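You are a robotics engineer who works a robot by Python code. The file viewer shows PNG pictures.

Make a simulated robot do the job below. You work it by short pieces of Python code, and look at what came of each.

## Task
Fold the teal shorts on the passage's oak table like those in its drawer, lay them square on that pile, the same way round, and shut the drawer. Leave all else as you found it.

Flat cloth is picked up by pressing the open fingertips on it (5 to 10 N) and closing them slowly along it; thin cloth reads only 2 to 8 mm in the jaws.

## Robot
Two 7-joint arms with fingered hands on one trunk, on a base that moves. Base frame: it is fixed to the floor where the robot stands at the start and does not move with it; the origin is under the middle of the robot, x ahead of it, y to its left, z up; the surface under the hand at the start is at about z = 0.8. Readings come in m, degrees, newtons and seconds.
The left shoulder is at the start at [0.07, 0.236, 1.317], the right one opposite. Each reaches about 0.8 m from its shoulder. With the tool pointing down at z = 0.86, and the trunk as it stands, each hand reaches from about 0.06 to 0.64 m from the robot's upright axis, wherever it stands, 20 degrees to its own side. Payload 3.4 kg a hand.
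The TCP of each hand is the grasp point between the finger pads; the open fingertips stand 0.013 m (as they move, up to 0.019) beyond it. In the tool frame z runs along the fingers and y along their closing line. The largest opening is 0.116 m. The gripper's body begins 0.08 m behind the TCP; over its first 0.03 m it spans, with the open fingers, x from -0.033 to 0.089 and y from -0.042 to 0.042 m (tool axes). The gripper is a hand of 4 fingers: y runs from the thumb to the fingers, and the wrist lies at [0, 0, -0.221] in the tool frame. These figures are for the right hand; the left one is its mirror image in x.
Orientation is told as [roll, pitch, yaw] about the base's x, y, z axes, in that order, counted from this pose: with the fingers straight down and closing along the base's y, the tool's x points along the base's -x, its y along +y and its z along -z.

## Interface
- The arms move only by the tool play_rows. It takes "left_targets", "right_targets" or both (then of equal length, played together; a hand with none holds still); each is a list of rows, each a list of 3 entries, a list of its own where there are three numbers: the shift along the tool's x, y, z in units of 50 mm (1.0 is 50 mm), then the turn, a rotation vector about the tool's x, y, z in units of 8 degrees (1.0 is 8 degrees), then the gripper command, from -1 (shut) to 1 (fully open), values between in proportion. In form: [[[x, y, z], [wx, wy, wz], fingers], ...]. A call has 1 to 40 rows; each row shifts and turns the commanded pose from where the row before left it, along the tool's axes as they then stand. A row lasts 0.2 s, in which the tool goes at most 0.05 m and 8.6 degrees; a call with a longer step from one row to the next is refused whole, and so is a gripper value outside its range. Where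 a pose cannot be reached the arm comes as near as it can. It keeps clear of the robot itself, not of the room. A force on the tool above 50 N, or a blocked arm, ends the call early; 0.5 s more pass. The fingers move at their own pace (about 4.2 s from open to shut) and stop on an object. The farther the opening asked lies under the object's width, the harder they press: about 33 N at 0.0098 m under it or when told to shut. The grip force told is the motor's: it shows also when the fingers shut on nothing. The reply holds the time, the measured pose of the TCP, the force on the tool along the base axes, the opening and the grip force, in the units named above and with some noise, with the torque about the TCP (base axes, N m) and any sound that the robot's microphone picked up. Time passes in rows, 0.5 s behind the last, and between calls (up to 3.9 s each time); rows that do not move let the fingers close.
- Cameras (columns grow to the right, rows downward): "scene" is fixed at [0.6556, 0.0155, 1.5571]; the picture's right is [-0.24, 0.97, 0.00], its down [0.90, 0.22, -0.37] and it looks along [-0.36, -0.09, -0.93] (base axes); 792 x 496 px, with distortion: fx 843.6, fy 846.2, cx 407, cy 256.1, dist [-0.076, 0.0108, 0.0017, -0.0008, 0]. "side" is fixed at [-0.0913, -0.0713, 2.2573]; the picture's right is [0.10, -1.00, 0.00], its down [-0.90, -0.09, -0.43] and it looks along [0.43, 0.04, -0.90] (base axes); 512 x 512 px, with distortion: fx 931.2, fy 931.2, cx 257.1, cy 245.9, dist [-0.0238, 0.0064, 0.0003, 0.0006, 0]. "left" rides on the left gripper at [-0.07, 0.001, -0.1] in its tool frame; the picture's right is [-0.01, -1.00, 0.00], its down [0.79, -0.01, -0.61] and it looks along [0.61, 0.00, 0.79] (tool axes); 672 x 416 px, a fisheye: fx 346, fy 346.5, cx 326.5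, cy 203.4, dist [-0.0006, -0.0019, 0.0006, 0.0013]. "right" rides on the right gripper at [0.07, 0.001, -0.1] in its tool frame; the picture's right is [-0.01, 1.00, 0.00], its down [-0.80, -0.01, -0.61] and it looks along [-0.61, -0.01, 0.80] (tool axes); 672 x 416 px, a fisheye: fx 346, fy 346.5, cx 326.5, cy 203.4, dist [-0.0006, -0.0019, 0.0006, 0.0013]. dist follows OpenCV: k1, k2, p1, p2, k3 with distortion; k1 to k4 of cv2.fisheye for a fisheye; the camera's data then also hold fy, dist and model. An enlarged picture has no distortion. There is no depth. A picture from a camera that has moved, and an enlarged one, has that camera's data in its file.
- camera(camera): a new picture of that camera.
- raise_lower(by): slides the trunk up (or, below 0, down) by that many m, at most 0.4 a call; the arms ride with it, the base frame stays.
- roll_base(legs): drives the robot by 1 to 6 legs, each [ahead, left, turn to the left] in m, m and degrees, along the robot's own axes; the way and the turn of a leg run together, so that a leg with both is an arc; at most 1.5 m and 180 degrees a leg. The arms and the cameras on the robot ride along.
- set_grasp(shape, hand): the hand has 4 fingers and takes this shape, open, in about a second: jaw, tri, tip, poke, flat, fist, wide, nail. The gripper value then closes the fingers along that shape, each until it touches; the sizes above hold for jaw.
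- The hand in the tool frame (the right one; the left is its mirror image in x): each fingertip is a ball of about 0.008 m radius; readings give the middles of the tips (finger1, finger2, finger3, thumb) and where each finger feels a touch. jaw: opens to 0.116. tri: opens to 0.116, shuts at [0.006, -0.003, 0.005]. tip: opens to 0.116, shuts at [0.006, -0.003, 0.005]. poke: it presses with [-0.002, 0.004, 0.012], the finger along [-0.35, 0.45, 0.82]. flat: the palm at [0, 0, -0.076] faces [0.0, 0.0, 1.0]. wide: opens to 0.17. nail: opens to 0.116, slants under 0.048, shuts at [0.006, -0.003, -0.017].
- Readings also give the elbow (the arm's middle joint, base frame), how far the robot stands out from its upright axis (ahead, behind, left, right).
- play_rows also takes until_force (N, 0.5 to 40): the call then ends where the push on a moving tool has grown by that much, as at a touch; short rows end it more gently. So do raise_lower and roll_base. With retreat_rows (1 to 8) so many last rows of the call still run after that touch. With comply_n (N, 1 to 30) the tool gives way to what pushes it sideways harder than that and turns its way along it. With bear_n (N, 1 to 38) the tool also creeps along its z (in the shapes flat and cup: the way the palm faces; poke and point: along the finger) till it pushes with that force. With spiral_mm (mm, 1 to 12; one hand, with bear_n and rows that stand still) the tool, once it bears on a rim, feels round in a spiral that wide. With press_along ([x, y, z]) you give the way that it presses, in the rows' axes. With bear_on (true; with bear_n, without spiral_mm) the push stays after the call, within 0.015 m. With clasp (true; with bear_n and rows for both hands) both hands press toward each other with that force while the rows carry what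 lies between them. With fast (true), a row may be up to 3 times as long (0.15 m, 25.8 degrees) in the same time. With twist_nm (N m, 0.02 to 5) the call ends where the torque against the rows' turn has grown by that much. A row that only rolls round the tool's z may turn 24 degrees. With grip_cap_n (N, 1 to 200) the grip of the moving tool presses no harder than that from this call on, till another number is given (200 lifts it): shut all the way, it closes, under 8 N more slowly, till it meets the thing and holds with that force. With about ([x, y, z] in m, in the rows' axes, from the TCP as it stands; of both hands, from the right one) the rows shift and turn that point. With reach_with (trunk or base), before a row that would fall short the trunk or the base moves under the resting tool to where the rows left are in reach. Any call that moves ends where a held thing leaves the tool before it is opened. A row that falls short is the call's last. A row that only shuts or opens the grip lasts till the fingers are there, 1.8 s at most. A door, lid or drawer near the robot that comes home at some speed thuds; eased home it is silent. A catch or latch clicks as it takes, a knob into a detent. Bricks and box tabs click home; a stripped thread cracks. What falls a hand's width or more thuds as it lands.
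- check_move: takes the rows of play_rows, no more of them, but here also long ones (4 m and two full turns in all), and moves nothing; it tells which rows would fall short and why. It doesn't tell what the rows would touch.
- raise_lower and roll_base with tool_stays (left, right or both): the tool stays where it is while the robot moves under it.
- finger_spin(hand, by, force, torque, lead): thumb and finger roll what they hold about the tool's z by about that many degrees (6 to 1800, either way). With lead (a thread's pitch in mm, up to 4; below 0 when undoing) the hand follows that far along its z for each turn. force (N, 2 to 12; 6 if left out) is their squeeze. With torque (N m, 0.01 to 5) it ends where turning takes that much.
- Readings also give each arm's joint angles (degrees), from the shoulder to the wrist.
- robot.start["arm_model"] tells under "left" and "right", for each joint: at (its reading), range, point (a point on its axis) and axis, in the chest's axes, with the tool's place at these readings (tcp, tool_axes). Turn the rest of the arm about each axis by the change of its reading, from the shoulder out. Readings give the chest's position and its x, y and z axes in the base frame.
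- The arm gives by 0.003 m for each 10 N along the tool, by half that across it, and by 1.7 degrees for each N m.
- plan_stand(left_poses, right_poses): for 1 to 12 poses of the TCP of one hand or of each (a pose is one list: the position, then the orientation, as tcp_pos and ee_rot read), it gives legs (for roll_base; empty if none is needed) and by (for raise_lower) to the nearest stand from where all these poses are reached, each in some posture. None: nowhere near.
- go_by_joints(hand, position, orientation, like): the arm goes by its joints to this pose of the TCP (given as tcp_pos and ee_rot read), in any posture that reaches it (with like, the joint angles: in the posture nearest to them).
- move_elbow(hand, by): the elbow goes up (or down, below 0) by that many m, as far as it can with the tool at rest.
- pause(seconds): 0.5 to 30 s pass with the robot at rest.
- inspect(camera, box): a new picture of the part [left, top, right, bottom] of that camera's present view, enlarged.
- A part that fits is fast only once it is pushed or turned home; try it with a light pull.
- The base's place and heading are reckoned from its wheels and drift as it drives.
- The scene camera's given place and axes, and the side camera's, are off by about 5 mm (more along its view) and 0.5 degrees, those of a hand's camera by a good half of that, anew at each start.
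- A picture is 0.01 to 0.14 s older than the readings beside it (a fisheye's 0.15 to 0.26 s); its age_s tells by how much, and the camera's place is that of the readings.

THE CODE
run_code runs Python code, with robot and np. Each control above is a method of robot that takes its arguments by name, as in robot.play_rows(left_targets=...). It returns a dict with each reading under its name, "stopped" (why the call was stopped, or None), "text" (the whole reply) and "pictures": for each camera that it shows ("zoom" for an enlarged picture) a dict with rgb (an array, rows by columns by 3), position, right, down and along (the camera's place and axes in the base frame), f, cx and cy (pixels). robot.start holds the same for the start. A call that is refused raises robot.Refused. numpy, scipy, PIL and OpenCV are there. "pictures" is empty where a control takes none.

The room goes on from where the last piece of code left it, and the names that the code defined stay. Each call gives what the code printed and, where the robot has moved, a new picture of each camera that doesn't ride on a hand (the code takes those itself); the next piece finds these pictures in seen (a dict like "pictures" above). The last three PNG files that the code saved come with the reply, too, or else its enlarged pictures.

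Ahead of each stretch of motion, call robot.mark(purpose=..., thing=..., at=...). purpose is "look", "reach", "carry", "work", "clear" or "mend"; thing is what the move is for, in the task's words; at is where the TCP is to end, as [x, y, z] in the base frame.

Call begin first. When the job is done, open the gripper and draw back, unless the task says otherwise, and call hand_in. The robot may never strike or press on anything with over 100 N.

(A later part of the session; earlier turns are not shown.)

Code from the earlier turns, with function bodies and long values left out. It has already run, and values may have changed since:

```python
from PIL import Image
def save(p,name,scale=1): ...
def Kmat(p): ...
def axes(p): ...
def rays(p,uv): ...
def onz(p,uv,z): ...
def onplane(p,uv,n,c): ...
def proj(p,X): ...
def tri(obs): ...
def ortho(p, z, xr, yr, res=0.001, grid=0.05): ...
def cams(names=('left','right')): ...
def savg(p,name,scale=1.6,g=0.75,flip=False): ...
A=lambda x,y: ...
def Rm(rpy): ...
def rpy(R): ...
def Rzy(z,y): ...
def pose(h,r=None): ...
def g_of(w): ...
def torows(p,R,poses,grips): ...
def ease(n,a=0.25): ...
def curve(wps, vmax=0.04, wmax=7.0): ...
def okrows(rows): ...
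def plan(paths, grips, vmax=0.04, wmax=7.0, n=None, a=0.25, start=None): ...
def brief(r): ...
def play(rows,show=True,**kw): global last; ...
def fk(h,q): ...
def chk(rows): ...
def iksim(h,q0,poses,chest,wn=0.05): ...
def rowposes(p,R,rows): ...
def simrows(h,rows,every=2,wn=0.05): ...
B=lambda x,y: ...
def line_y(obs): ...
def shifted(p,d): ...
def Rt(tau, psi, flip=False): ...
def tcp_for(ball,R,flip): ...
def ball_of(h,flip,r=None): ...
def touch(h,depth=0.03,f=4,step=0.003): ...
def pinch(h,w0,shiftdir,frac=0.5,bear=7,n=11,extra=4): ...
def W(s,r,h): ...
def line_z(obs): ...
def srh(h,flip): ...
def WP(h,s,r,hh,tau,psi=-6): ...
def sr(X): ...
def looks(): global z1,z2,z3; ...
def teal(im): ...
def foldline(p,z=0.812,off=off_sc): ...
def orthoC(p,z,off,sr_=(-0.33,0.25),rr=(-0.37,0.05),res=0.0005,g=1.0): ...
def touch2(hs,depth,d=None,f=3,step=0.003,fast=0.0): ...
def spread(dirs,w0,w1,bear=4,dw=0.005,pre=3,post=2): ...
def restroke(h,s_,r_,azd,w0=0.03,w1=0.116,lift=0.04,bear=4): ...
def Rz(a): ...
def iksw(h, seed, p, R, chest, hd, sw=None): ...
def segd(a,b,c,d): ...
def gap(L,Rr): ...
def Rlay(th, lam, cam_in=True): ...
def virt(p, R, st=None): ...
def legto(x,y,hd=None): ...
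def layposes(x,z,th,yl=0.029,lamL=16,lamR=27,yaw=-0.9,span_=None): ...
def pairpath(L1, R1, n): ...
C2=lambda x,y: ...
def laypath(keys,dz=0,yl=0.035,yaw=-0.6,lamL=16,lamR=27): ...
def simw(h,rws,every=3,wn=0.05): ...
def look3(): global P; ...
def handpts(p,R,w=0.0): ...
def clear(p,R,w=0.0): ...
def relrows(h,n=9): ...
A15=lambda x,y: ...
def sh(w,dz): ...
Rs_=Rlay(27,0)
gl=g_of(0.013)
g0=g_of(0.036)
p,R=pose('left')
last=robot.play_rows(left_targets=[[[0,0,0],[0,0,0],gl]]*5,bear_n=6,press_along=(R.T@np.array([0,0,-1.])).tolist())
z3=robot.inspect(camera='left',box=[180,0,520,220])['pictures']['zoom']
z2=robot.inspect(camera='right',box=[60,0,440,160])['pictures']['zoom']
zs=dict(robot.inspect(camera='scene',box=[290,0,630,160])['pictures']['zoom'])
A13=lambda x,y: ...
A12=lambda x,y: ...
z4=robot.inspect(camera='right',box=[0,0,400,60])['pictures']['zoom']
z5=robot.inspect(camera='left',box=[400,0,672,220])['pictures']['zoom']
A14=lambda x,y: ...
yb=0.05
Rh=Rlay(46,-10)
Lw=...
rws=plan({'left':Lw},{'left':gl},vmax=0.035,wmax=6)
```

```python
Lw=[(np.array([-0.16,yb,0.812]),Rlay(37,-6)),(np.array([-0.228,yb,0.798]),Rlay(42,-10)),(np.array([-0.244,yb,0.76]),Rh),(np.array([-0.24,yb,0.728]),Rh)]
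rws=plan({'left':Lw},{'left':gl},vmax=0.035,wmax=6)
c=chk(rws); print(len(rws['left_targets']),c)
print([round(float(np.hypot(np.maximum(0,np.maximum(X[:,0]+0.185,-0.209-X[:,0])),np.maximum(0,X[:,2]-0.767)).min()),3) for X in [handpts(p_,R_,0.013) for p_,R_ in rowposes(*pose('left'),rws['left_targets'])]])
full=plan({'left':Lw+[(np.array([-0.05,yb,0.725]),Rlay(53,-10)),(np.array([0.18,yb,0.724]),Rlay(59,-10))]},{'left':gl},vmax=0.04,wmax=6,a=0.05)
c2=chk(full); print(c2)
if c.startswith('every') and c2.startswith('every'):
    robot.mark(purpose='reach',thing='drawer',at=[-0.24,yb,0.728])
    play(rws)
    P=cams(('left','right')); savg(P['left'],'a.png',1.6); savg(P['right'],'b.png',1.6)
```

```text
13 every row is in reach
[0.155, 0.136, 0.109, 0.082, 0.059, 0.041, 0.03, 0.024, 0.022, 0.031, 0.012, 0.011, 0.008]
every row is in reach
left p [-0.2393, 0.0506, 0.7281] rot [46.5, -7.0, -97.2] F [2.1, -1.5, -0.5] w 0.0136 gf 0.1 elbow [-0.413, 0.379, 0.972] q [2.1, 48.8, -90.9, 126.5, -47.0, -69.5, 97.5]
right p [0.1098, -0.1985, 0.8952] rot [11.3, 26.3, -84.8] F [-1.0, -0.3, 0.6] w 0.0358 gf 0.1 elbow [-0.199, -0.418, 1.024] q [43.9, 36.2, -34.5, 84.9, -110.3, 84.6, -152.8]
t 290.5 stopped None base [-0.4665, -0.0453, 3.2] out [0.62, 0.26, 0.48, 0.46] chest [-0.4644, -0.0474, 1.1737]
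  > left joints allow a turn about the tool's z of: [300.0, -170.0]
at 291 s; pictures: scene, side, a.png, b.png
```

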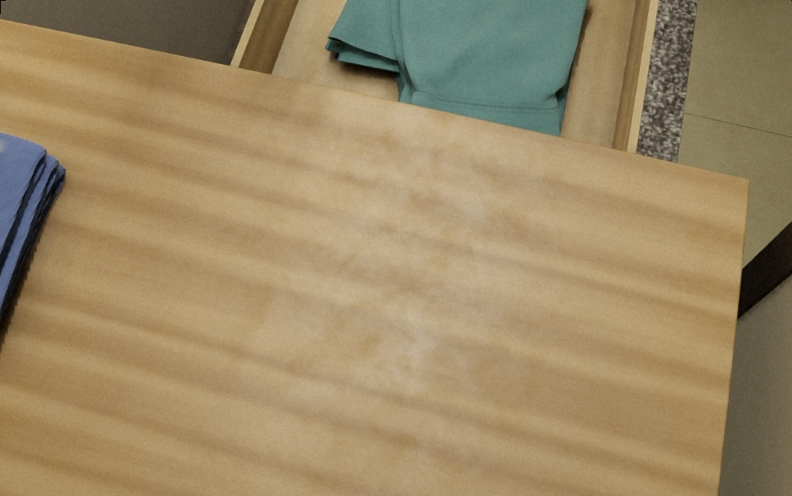

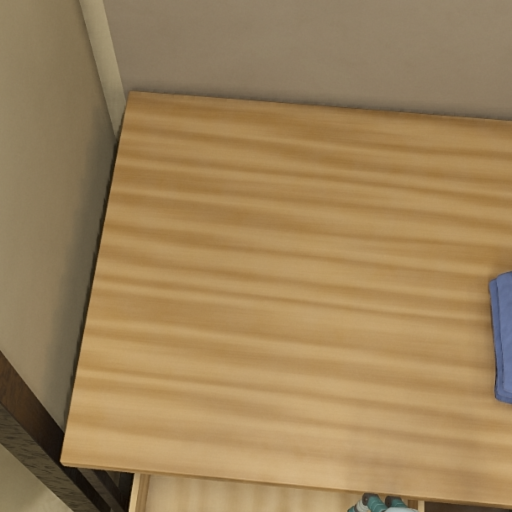

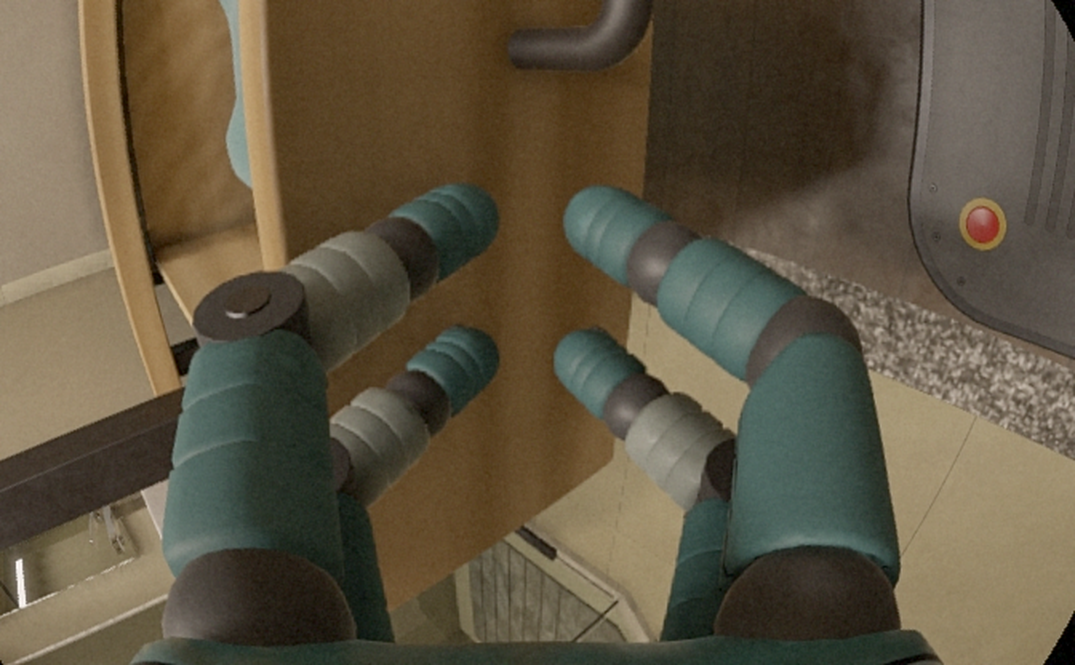

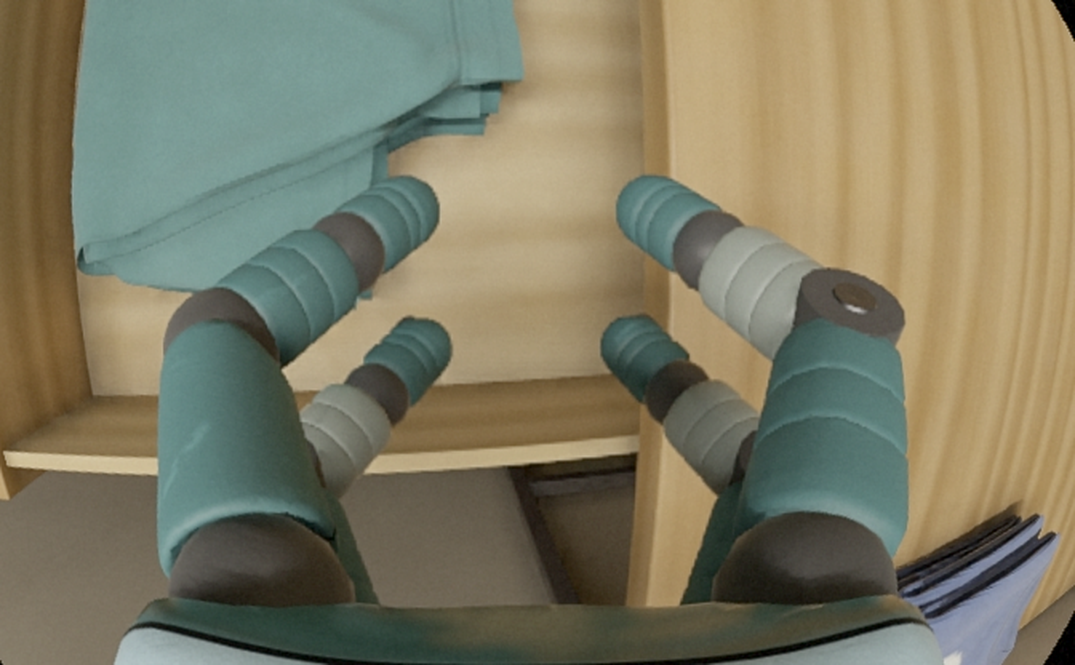

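```python
p,R=pose('left')
v=np.array([3,3,4,6,9,13,17]+[20]*14+[17,13,9,6,4,3])/1000.; x1=0.143
xs=p[0]+np.cumsum(v)*(x1-p[0])/v.sum()
def pushpose(x):
    u=np.clip((x+0.22)/0.33,0,1); u=u*u*(3-2*u)
    return np.array([x,yb,0.728-0.004*u]),Rlay(46+13*u,-10)
rws={'left_targets':torows(p,R,[pushpose(x) for x in xs],[gl]*len(xs))}
c=chk(rws); print(len(xs),c)
if c.startswith('every'):
    robot.mark(purpose='work',thing='drawer',at=[0.17,yb,0.724])
    play(rws)
    P=cams(('left','right','side')); savg(P['left'],'a.png',1.6); savg(P['right'],'b.png',1.6)
```

```text
27 every row is in reach
left p [0.143, 0.0486, 0.723] rot [59.2, -5.2, -98.3] F [0.0, -1.0, -0.3] w 0.014 gf 0.0 elbow [-0.248, 0.274, 0.967] q [37.1, 21.1, -74.4, 69.5, -21.7, -33.2, 89.0]
right p [0.1097, -0.1987, 0.8953] rot [11.4, 26.3, -84.8] F [-0.8, -0.2, 0.7] w 0.0358 gf 0.0 elbow [-0.2, -0.418, 1.024] q [43.7, 36.4, -34.4, 85.2, -110.3, 84.6, -152.7]
t 296.3 stopped None base [-0.4665, -0.0453, 3.2] out [0.64, 0.26, 0.38, 0.46] chest [-0.4636, -0.0476, 1.1738]
  > left_touch: [-, [0.0225, 0.017, 0.0142], -, -]
  > left joints allow a turn about the tool's z of: [320.0, -160.0]
at 296 s; pictures: scene, side, a.png, b.png
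```

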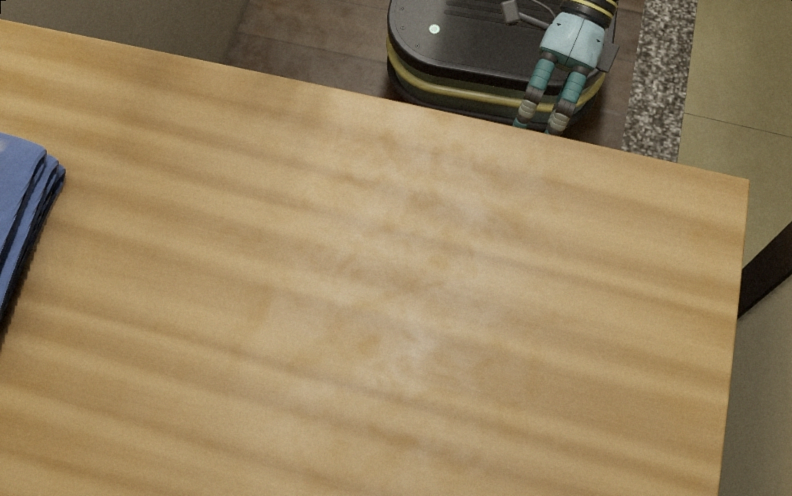

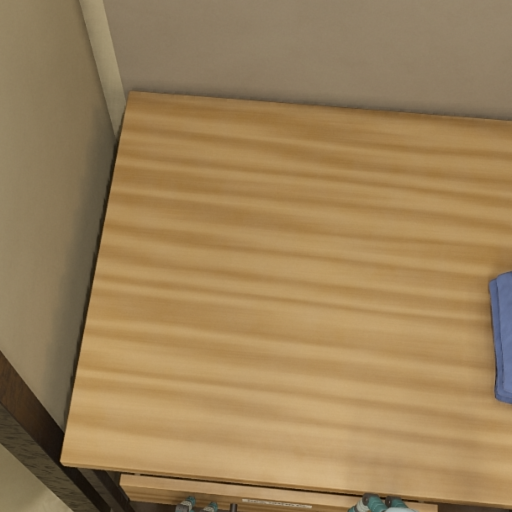

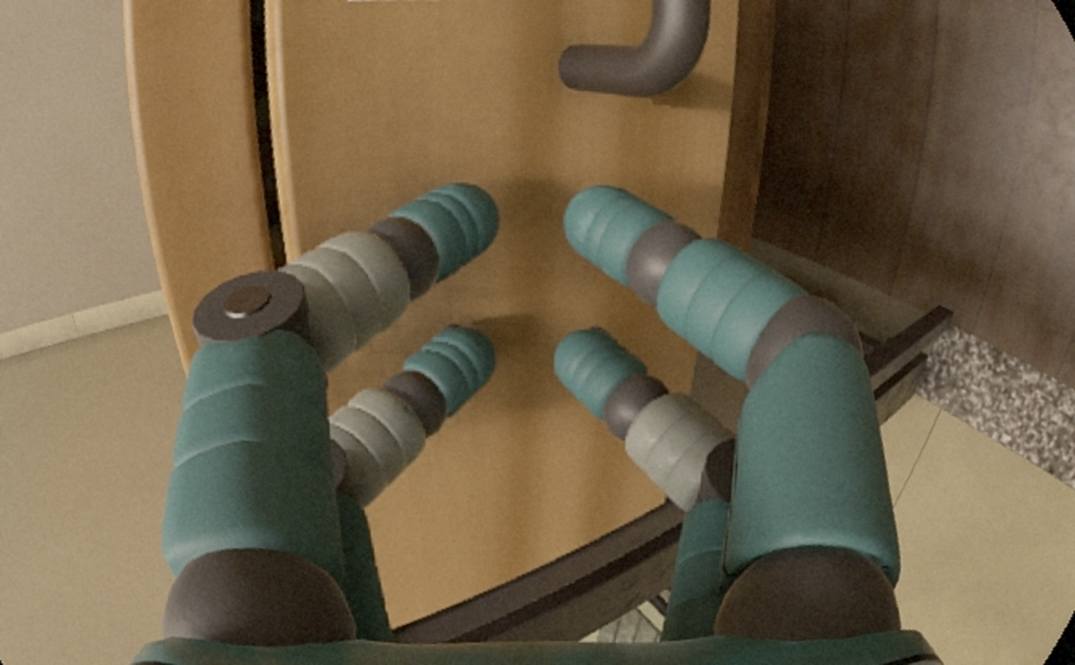

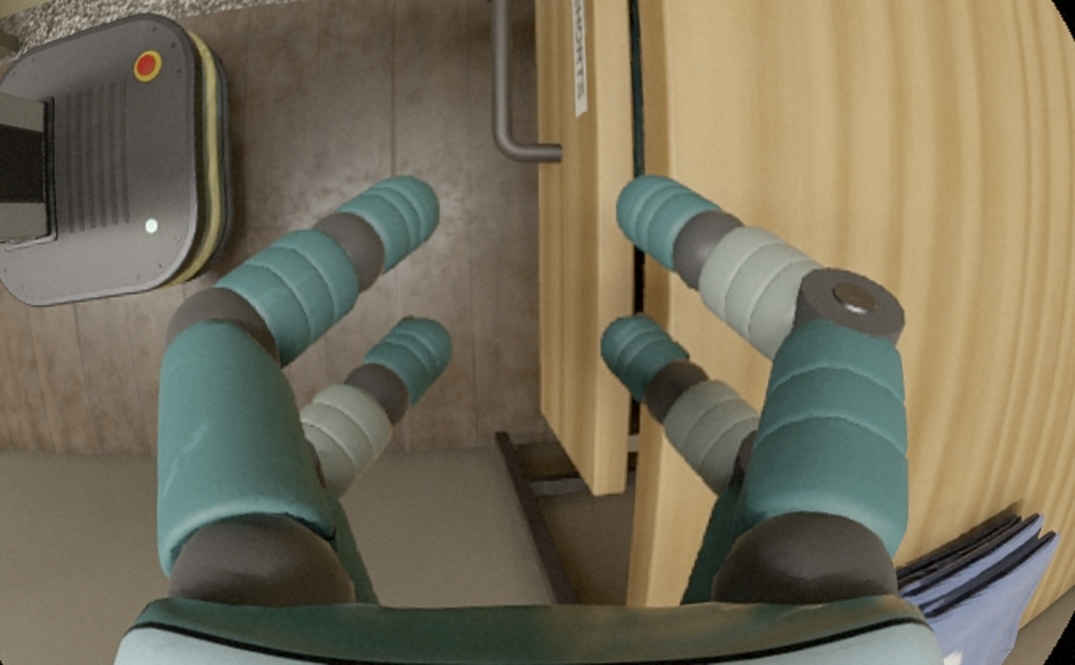

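```python
p,R=pose('left')
ps=[(p+np.array([0.0014*(i+1),0,0]),R) for i in range(30)]
rws={'left_targets':torows(p,R,ps,[gl]*30)}
c=chk(rws); print(c)
play(rws,until_force=7)
print([l for l in last['text'].split('\n') if 'sound' in l.lower() or 'thud' in l.lower() or 'click' in l.lower()])
P=cams(('left','right','side')); savg(P['left'],'a.png',1.6); savg(P['right'],'b.png',1.6)
```

```text
every row is in reach
left p [0.1712, 0.0485, 0.7236] rot [59.3, -5.0, -98.0] F [-2.5, -2.5, -1.4] w 0.0132 gf 0.1 elbow [-0.233, 0.254, 0.972] q [39.9, 16.6, -73.4, 60.5, -20.5, -29.0, 87.8]
right p [0.1096, -0.1988, 0.8955] rot [11.4, 26.4, -84.7] F [-1.2, -0.3, 0.6] w 0.0358 gf 0.0 elbow [-0.2, -0.418, 1.024] q [43.8, 36.3, -34.4, 85.2, -110.2, 84.6, -152.7]
t 301.7 stopped stopped in row 24 (left hand): the force on the tool changed by as much as was asked; the commanded pose now lies on the row's line, as far along as the tool got base [-0.4665, -0.0453, 3.2] out [0.67, 0.26, 0.36, 0.46] chest [-0.464, -0.0479, 1.1738]
  > left_touch: [-, [0.0225, 0.0136, 0.0138], -, -]
  > left joints allow a turn about the tool's z of: [320.0, -150.0]
  > stopped in row 24 (left hand): the force on the tool changed by as much as was asked; the commanded pose now lies on the row's line, as far along as the tool got
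[]
at 302 s; pictures: scene, side, a.png, b.png
```

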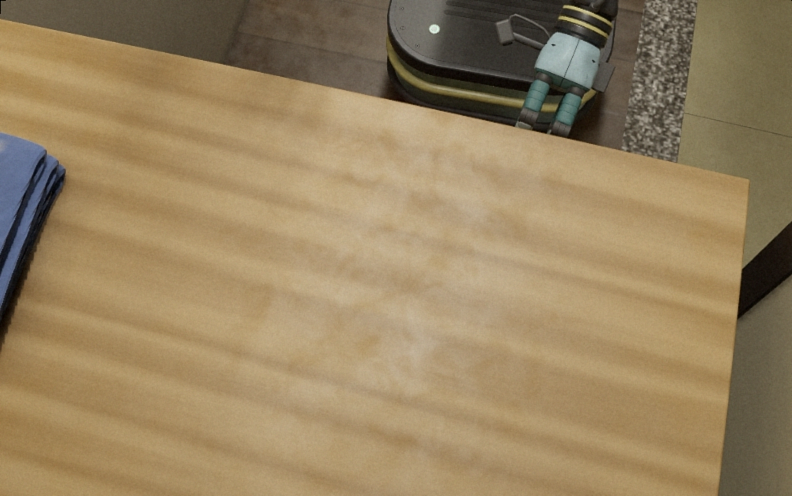

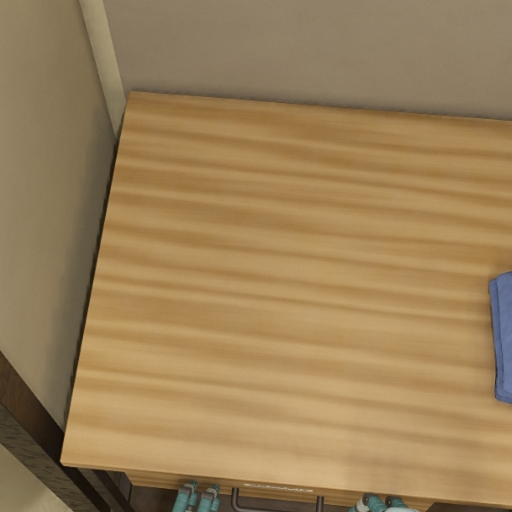

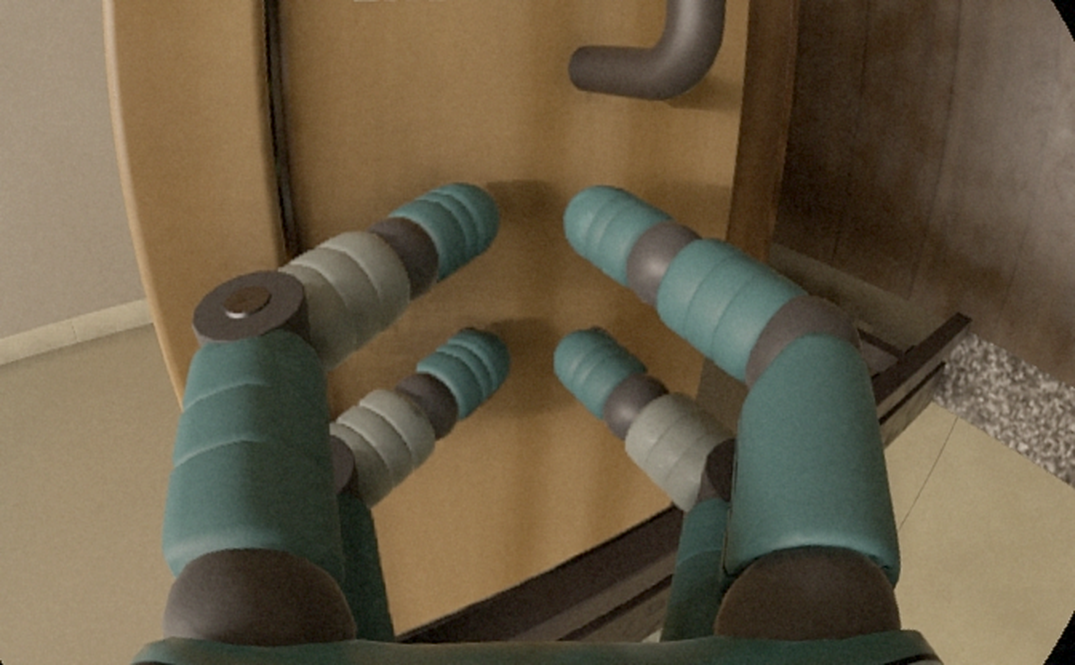

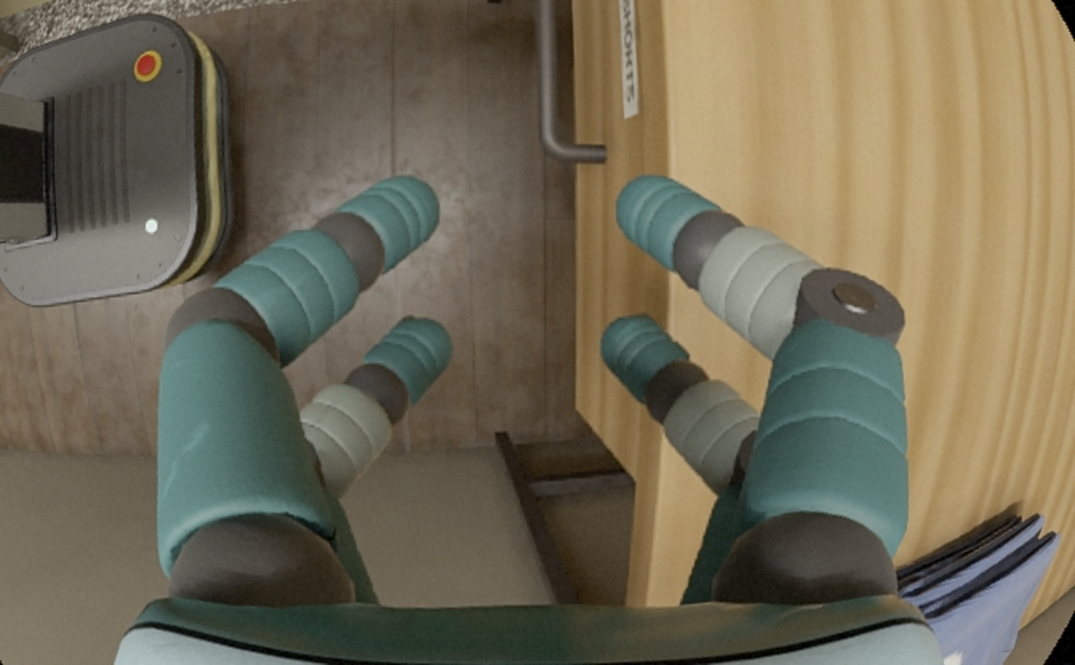

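```python
s0=np.asarray(robot.start['pictures']['side']['rgb']); s1=np.asarray(P['side']['rgb'])
cr=lambda a:np.array(Image.fromarray(a[460:512,110:450].astype(np.uint8)).resize((340*4,52*4),Image.BICUBIC))
Image.fromarray(np.vstack([cr(s0),cr(s1)])).save('a.png')
for col in (250,270,290):
    print(col,s0[484:512,col].mean(1).round().astype(int).tolist()); print(col,s1[484:512,col].mean(1).round().astype(int).tolist())
print('bar',onz(P['right'],[B(546,40),B(548,110)],0.69).round(4).tolist())
```

```text
250 [164, 162, 161, 162, 162, 162, 162, 161, 161, 158, 155, 151, 149, 141, 136, 203, 211, 209, 210, 209, 211, 212, 211, 212, 215, 216, 216, 218]
250 [119, 139, 109, 93, 81, 86, 97, 90, 80, 80, 87, 96, 81, 55, 57, 63, 63, 64, 65, 65, 65, 64, 64, 50, 42, 63, 96, 106]
270 [154, 153, 153, 154, 154, 154, 154, 155, 153, 152, 152, 149, 146, 141, 135, 133, 211, 224, 222, 221, 223, 222, 223, 224, 224, 225, 225, 226]
270 [89, 101, 119, 126, 104, 95, 82, 85, 96, 87, 77, 78, 84, 91, 84, 55, 60, 63, 63, 64, 64, 63, 63, 64, 66, 49, 44, 66]
290 [241, 242, 240, 238, 238, 239, 238, 237, 237, 239, 239, 239, 239, 239, 240, 240, 241, 240, 239, 239, 240, 243, 241, 241, 240, 240, 241, 242]
290 [127, 90, 94, 101, 94, 157, 110, 99, 88, 90, 99, 90, 81, 80, 87, 95, 89, 57, 64, 67, 69, 68, 66, 65, 64, 66, 65, 54]
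bar [[0.1603, -0.0667, 0.69], [0.161, -0.1117, 0.69]]
at 302 s; pictures: a.png
```

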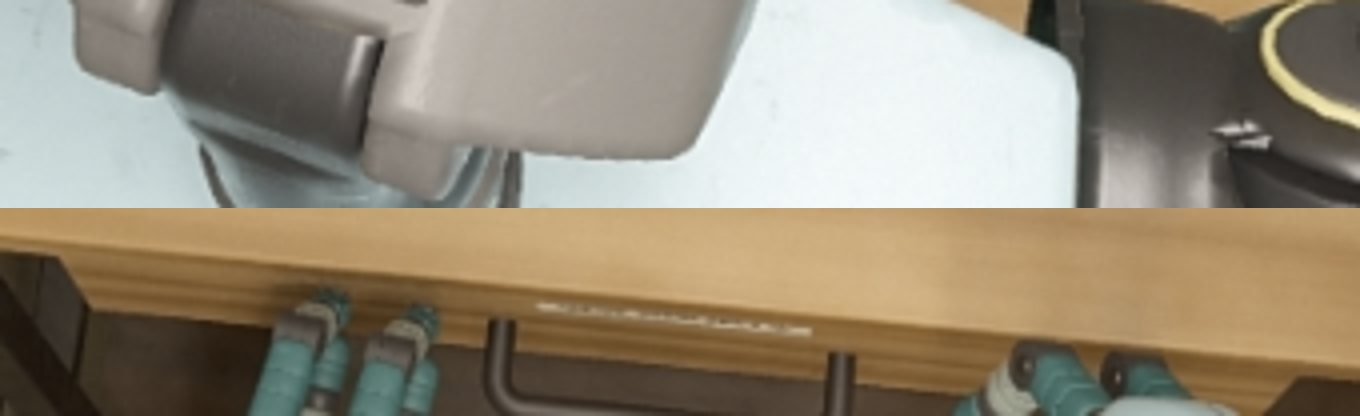

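```python
p,R=pose('left'); pr_,Rr_=pose('right')
w={'left':[(p+[-0.04,0,0.008],R),(np.array([0.02,0.07,0.80]),Rlay(48,-8))],'right':[(pr_+[-0.07,0,0.02],Rr_)]}
rws=plan(w,{'left':lambda u:gl+(1-gl)*np.clip((u-0.15)/0.6,0,1),'right':lambda u:g0+(1-g0)*min(1,u/0.7)},n=16)
c=chk(rws); print(len(rws['left_targets']),c); simw('right',rws['right_targets'],5)
if c.startswith('every'):
    robot.mark(purpose='clear',thing='drawer',at=[0.02,0.07,0.80])
    play(rws)
    P=cams(('left','right','side','scene')); savg(P['right'],'b.png',1.6)
    print('bar',[onz(P['side'],[(270,509.5)],0.69).round(4).tolist()])
    s0=np.asarray(robot.start['pictures']['scene']['rgb']); s1=np.asarray(P['scene']['rgb'])
    Image.fromarray(np.hstack([s0,s1]).astype(np.uint8)).save('a.png')
```

```text
16 every row is in reach
right 0 [  46.   38.  -38.   85. -107.   82. -152.] 0.0 [-0.198 -0.424  1.033]
right 5 [  51.   48.  -50.   92.  -99.   75. -147.] 0.0 [-0.207 -0.457  1.062]
right 10 [  54.   55.  -56.  100.  -95.   71. -143.] 0.0 [-0.22  -0.48   1.082]
right 15 [  56.   59.  -60.  106.  -93.   69. -140.] 0.0 [-0.23  -0.493  1.096]
left p [0.021, 0.0716, 0.799] rot [48.4, -5.7, -96.7] F [2.7, -0.4, -0.5] w 0.116 gf 0.1 elbow [-0.288, 0.369, 1.001] q [35.5, 43.8, -75.3, 114.7, 0.1, -58.6, 76.8]
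right p [0.0391, -0.1989, 0.9152] rot [11.4, 26.3, -84.8] F [-1.0, 0.1, 0.4] w 0.1156 gf 0.1 elbow [-0.241, -0.46, 1.023] q [34.2, 46.5, -30.5, 106.7, -106.7, 85.1, -142.2]
t 305.4 stopped None base [-0.4665, -0.0453, 3.2] out [0.57, 0.26, 0.47, 0.5] chest [-0.4639, -0.0475, 1.1735]
  > left joints allow a turn about the tool's z of: [310.0, -170.0]
  > right joints allow a turn about the tool's z of: [330.0, -30.0]
bar [[[0.1749, -0.0662, 0.69]]]
at 305 s; pictures: scene, side, b.png, a.png
```

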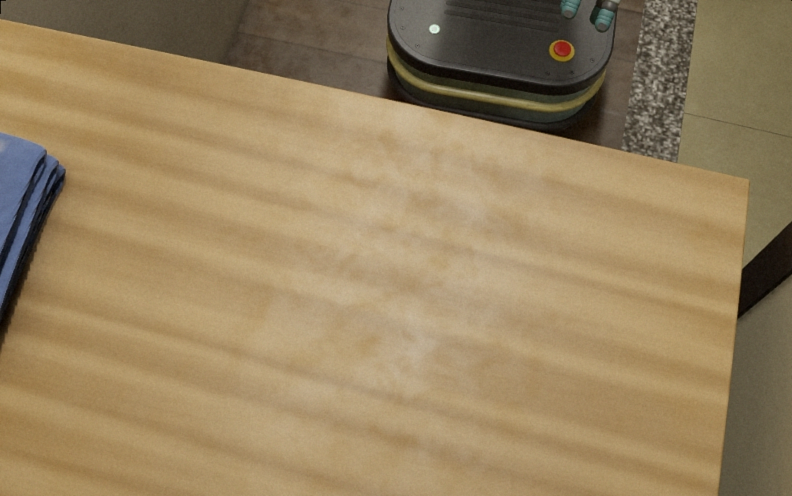

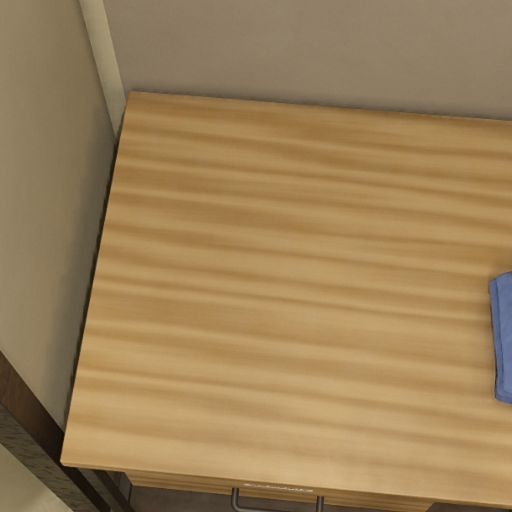

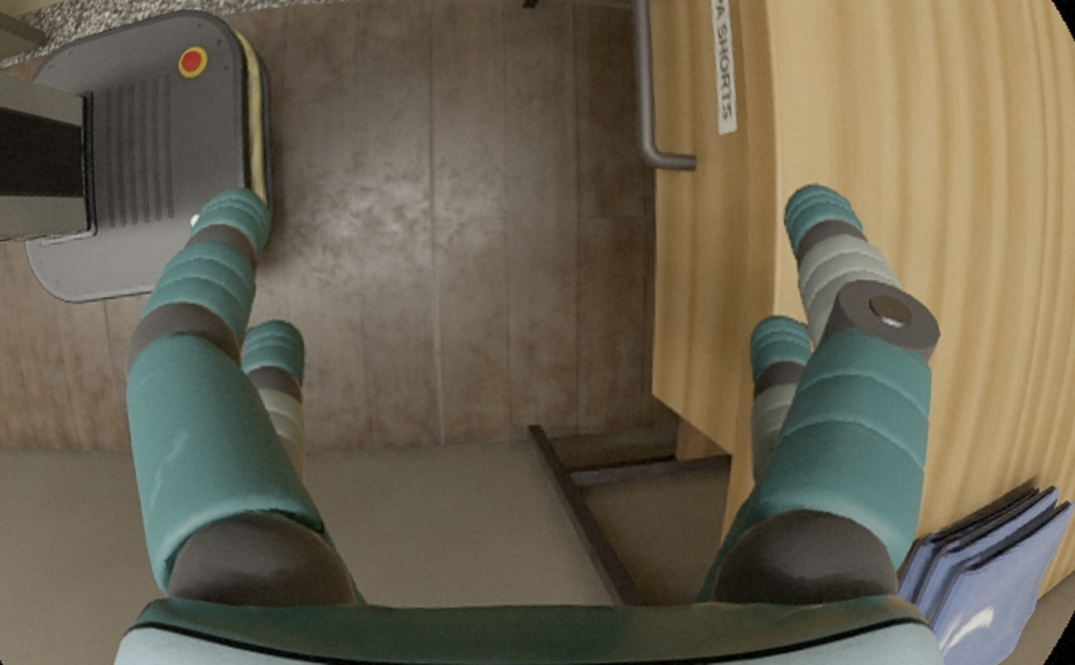

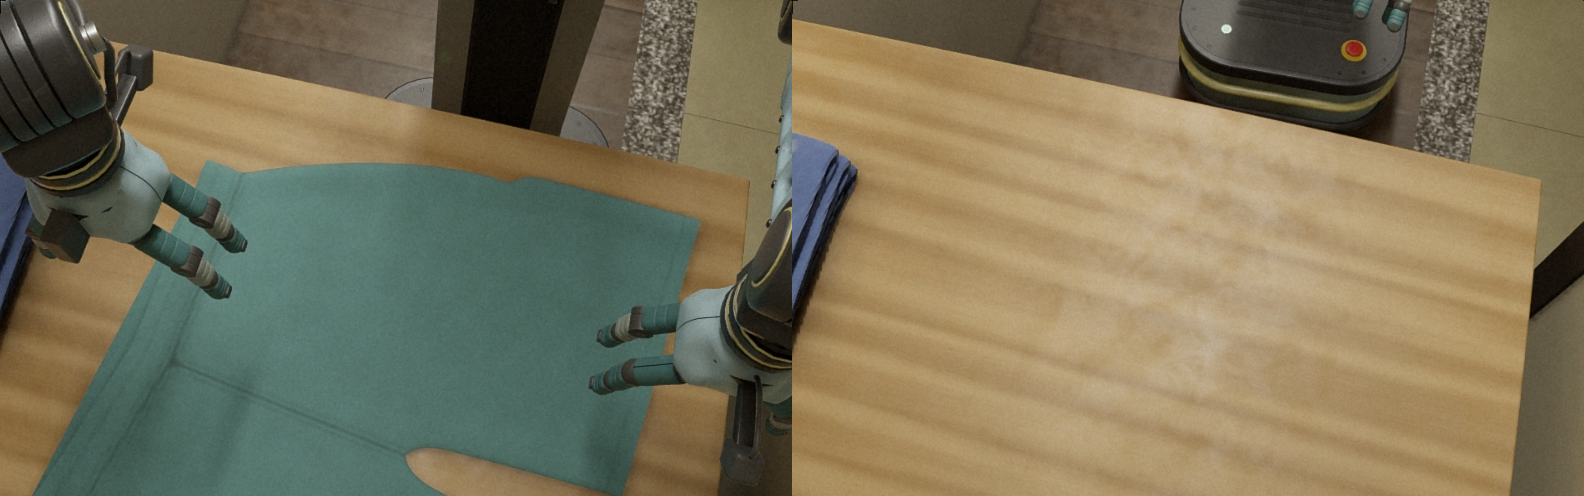

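Request:
hand_in()

```text
Handed in.
```

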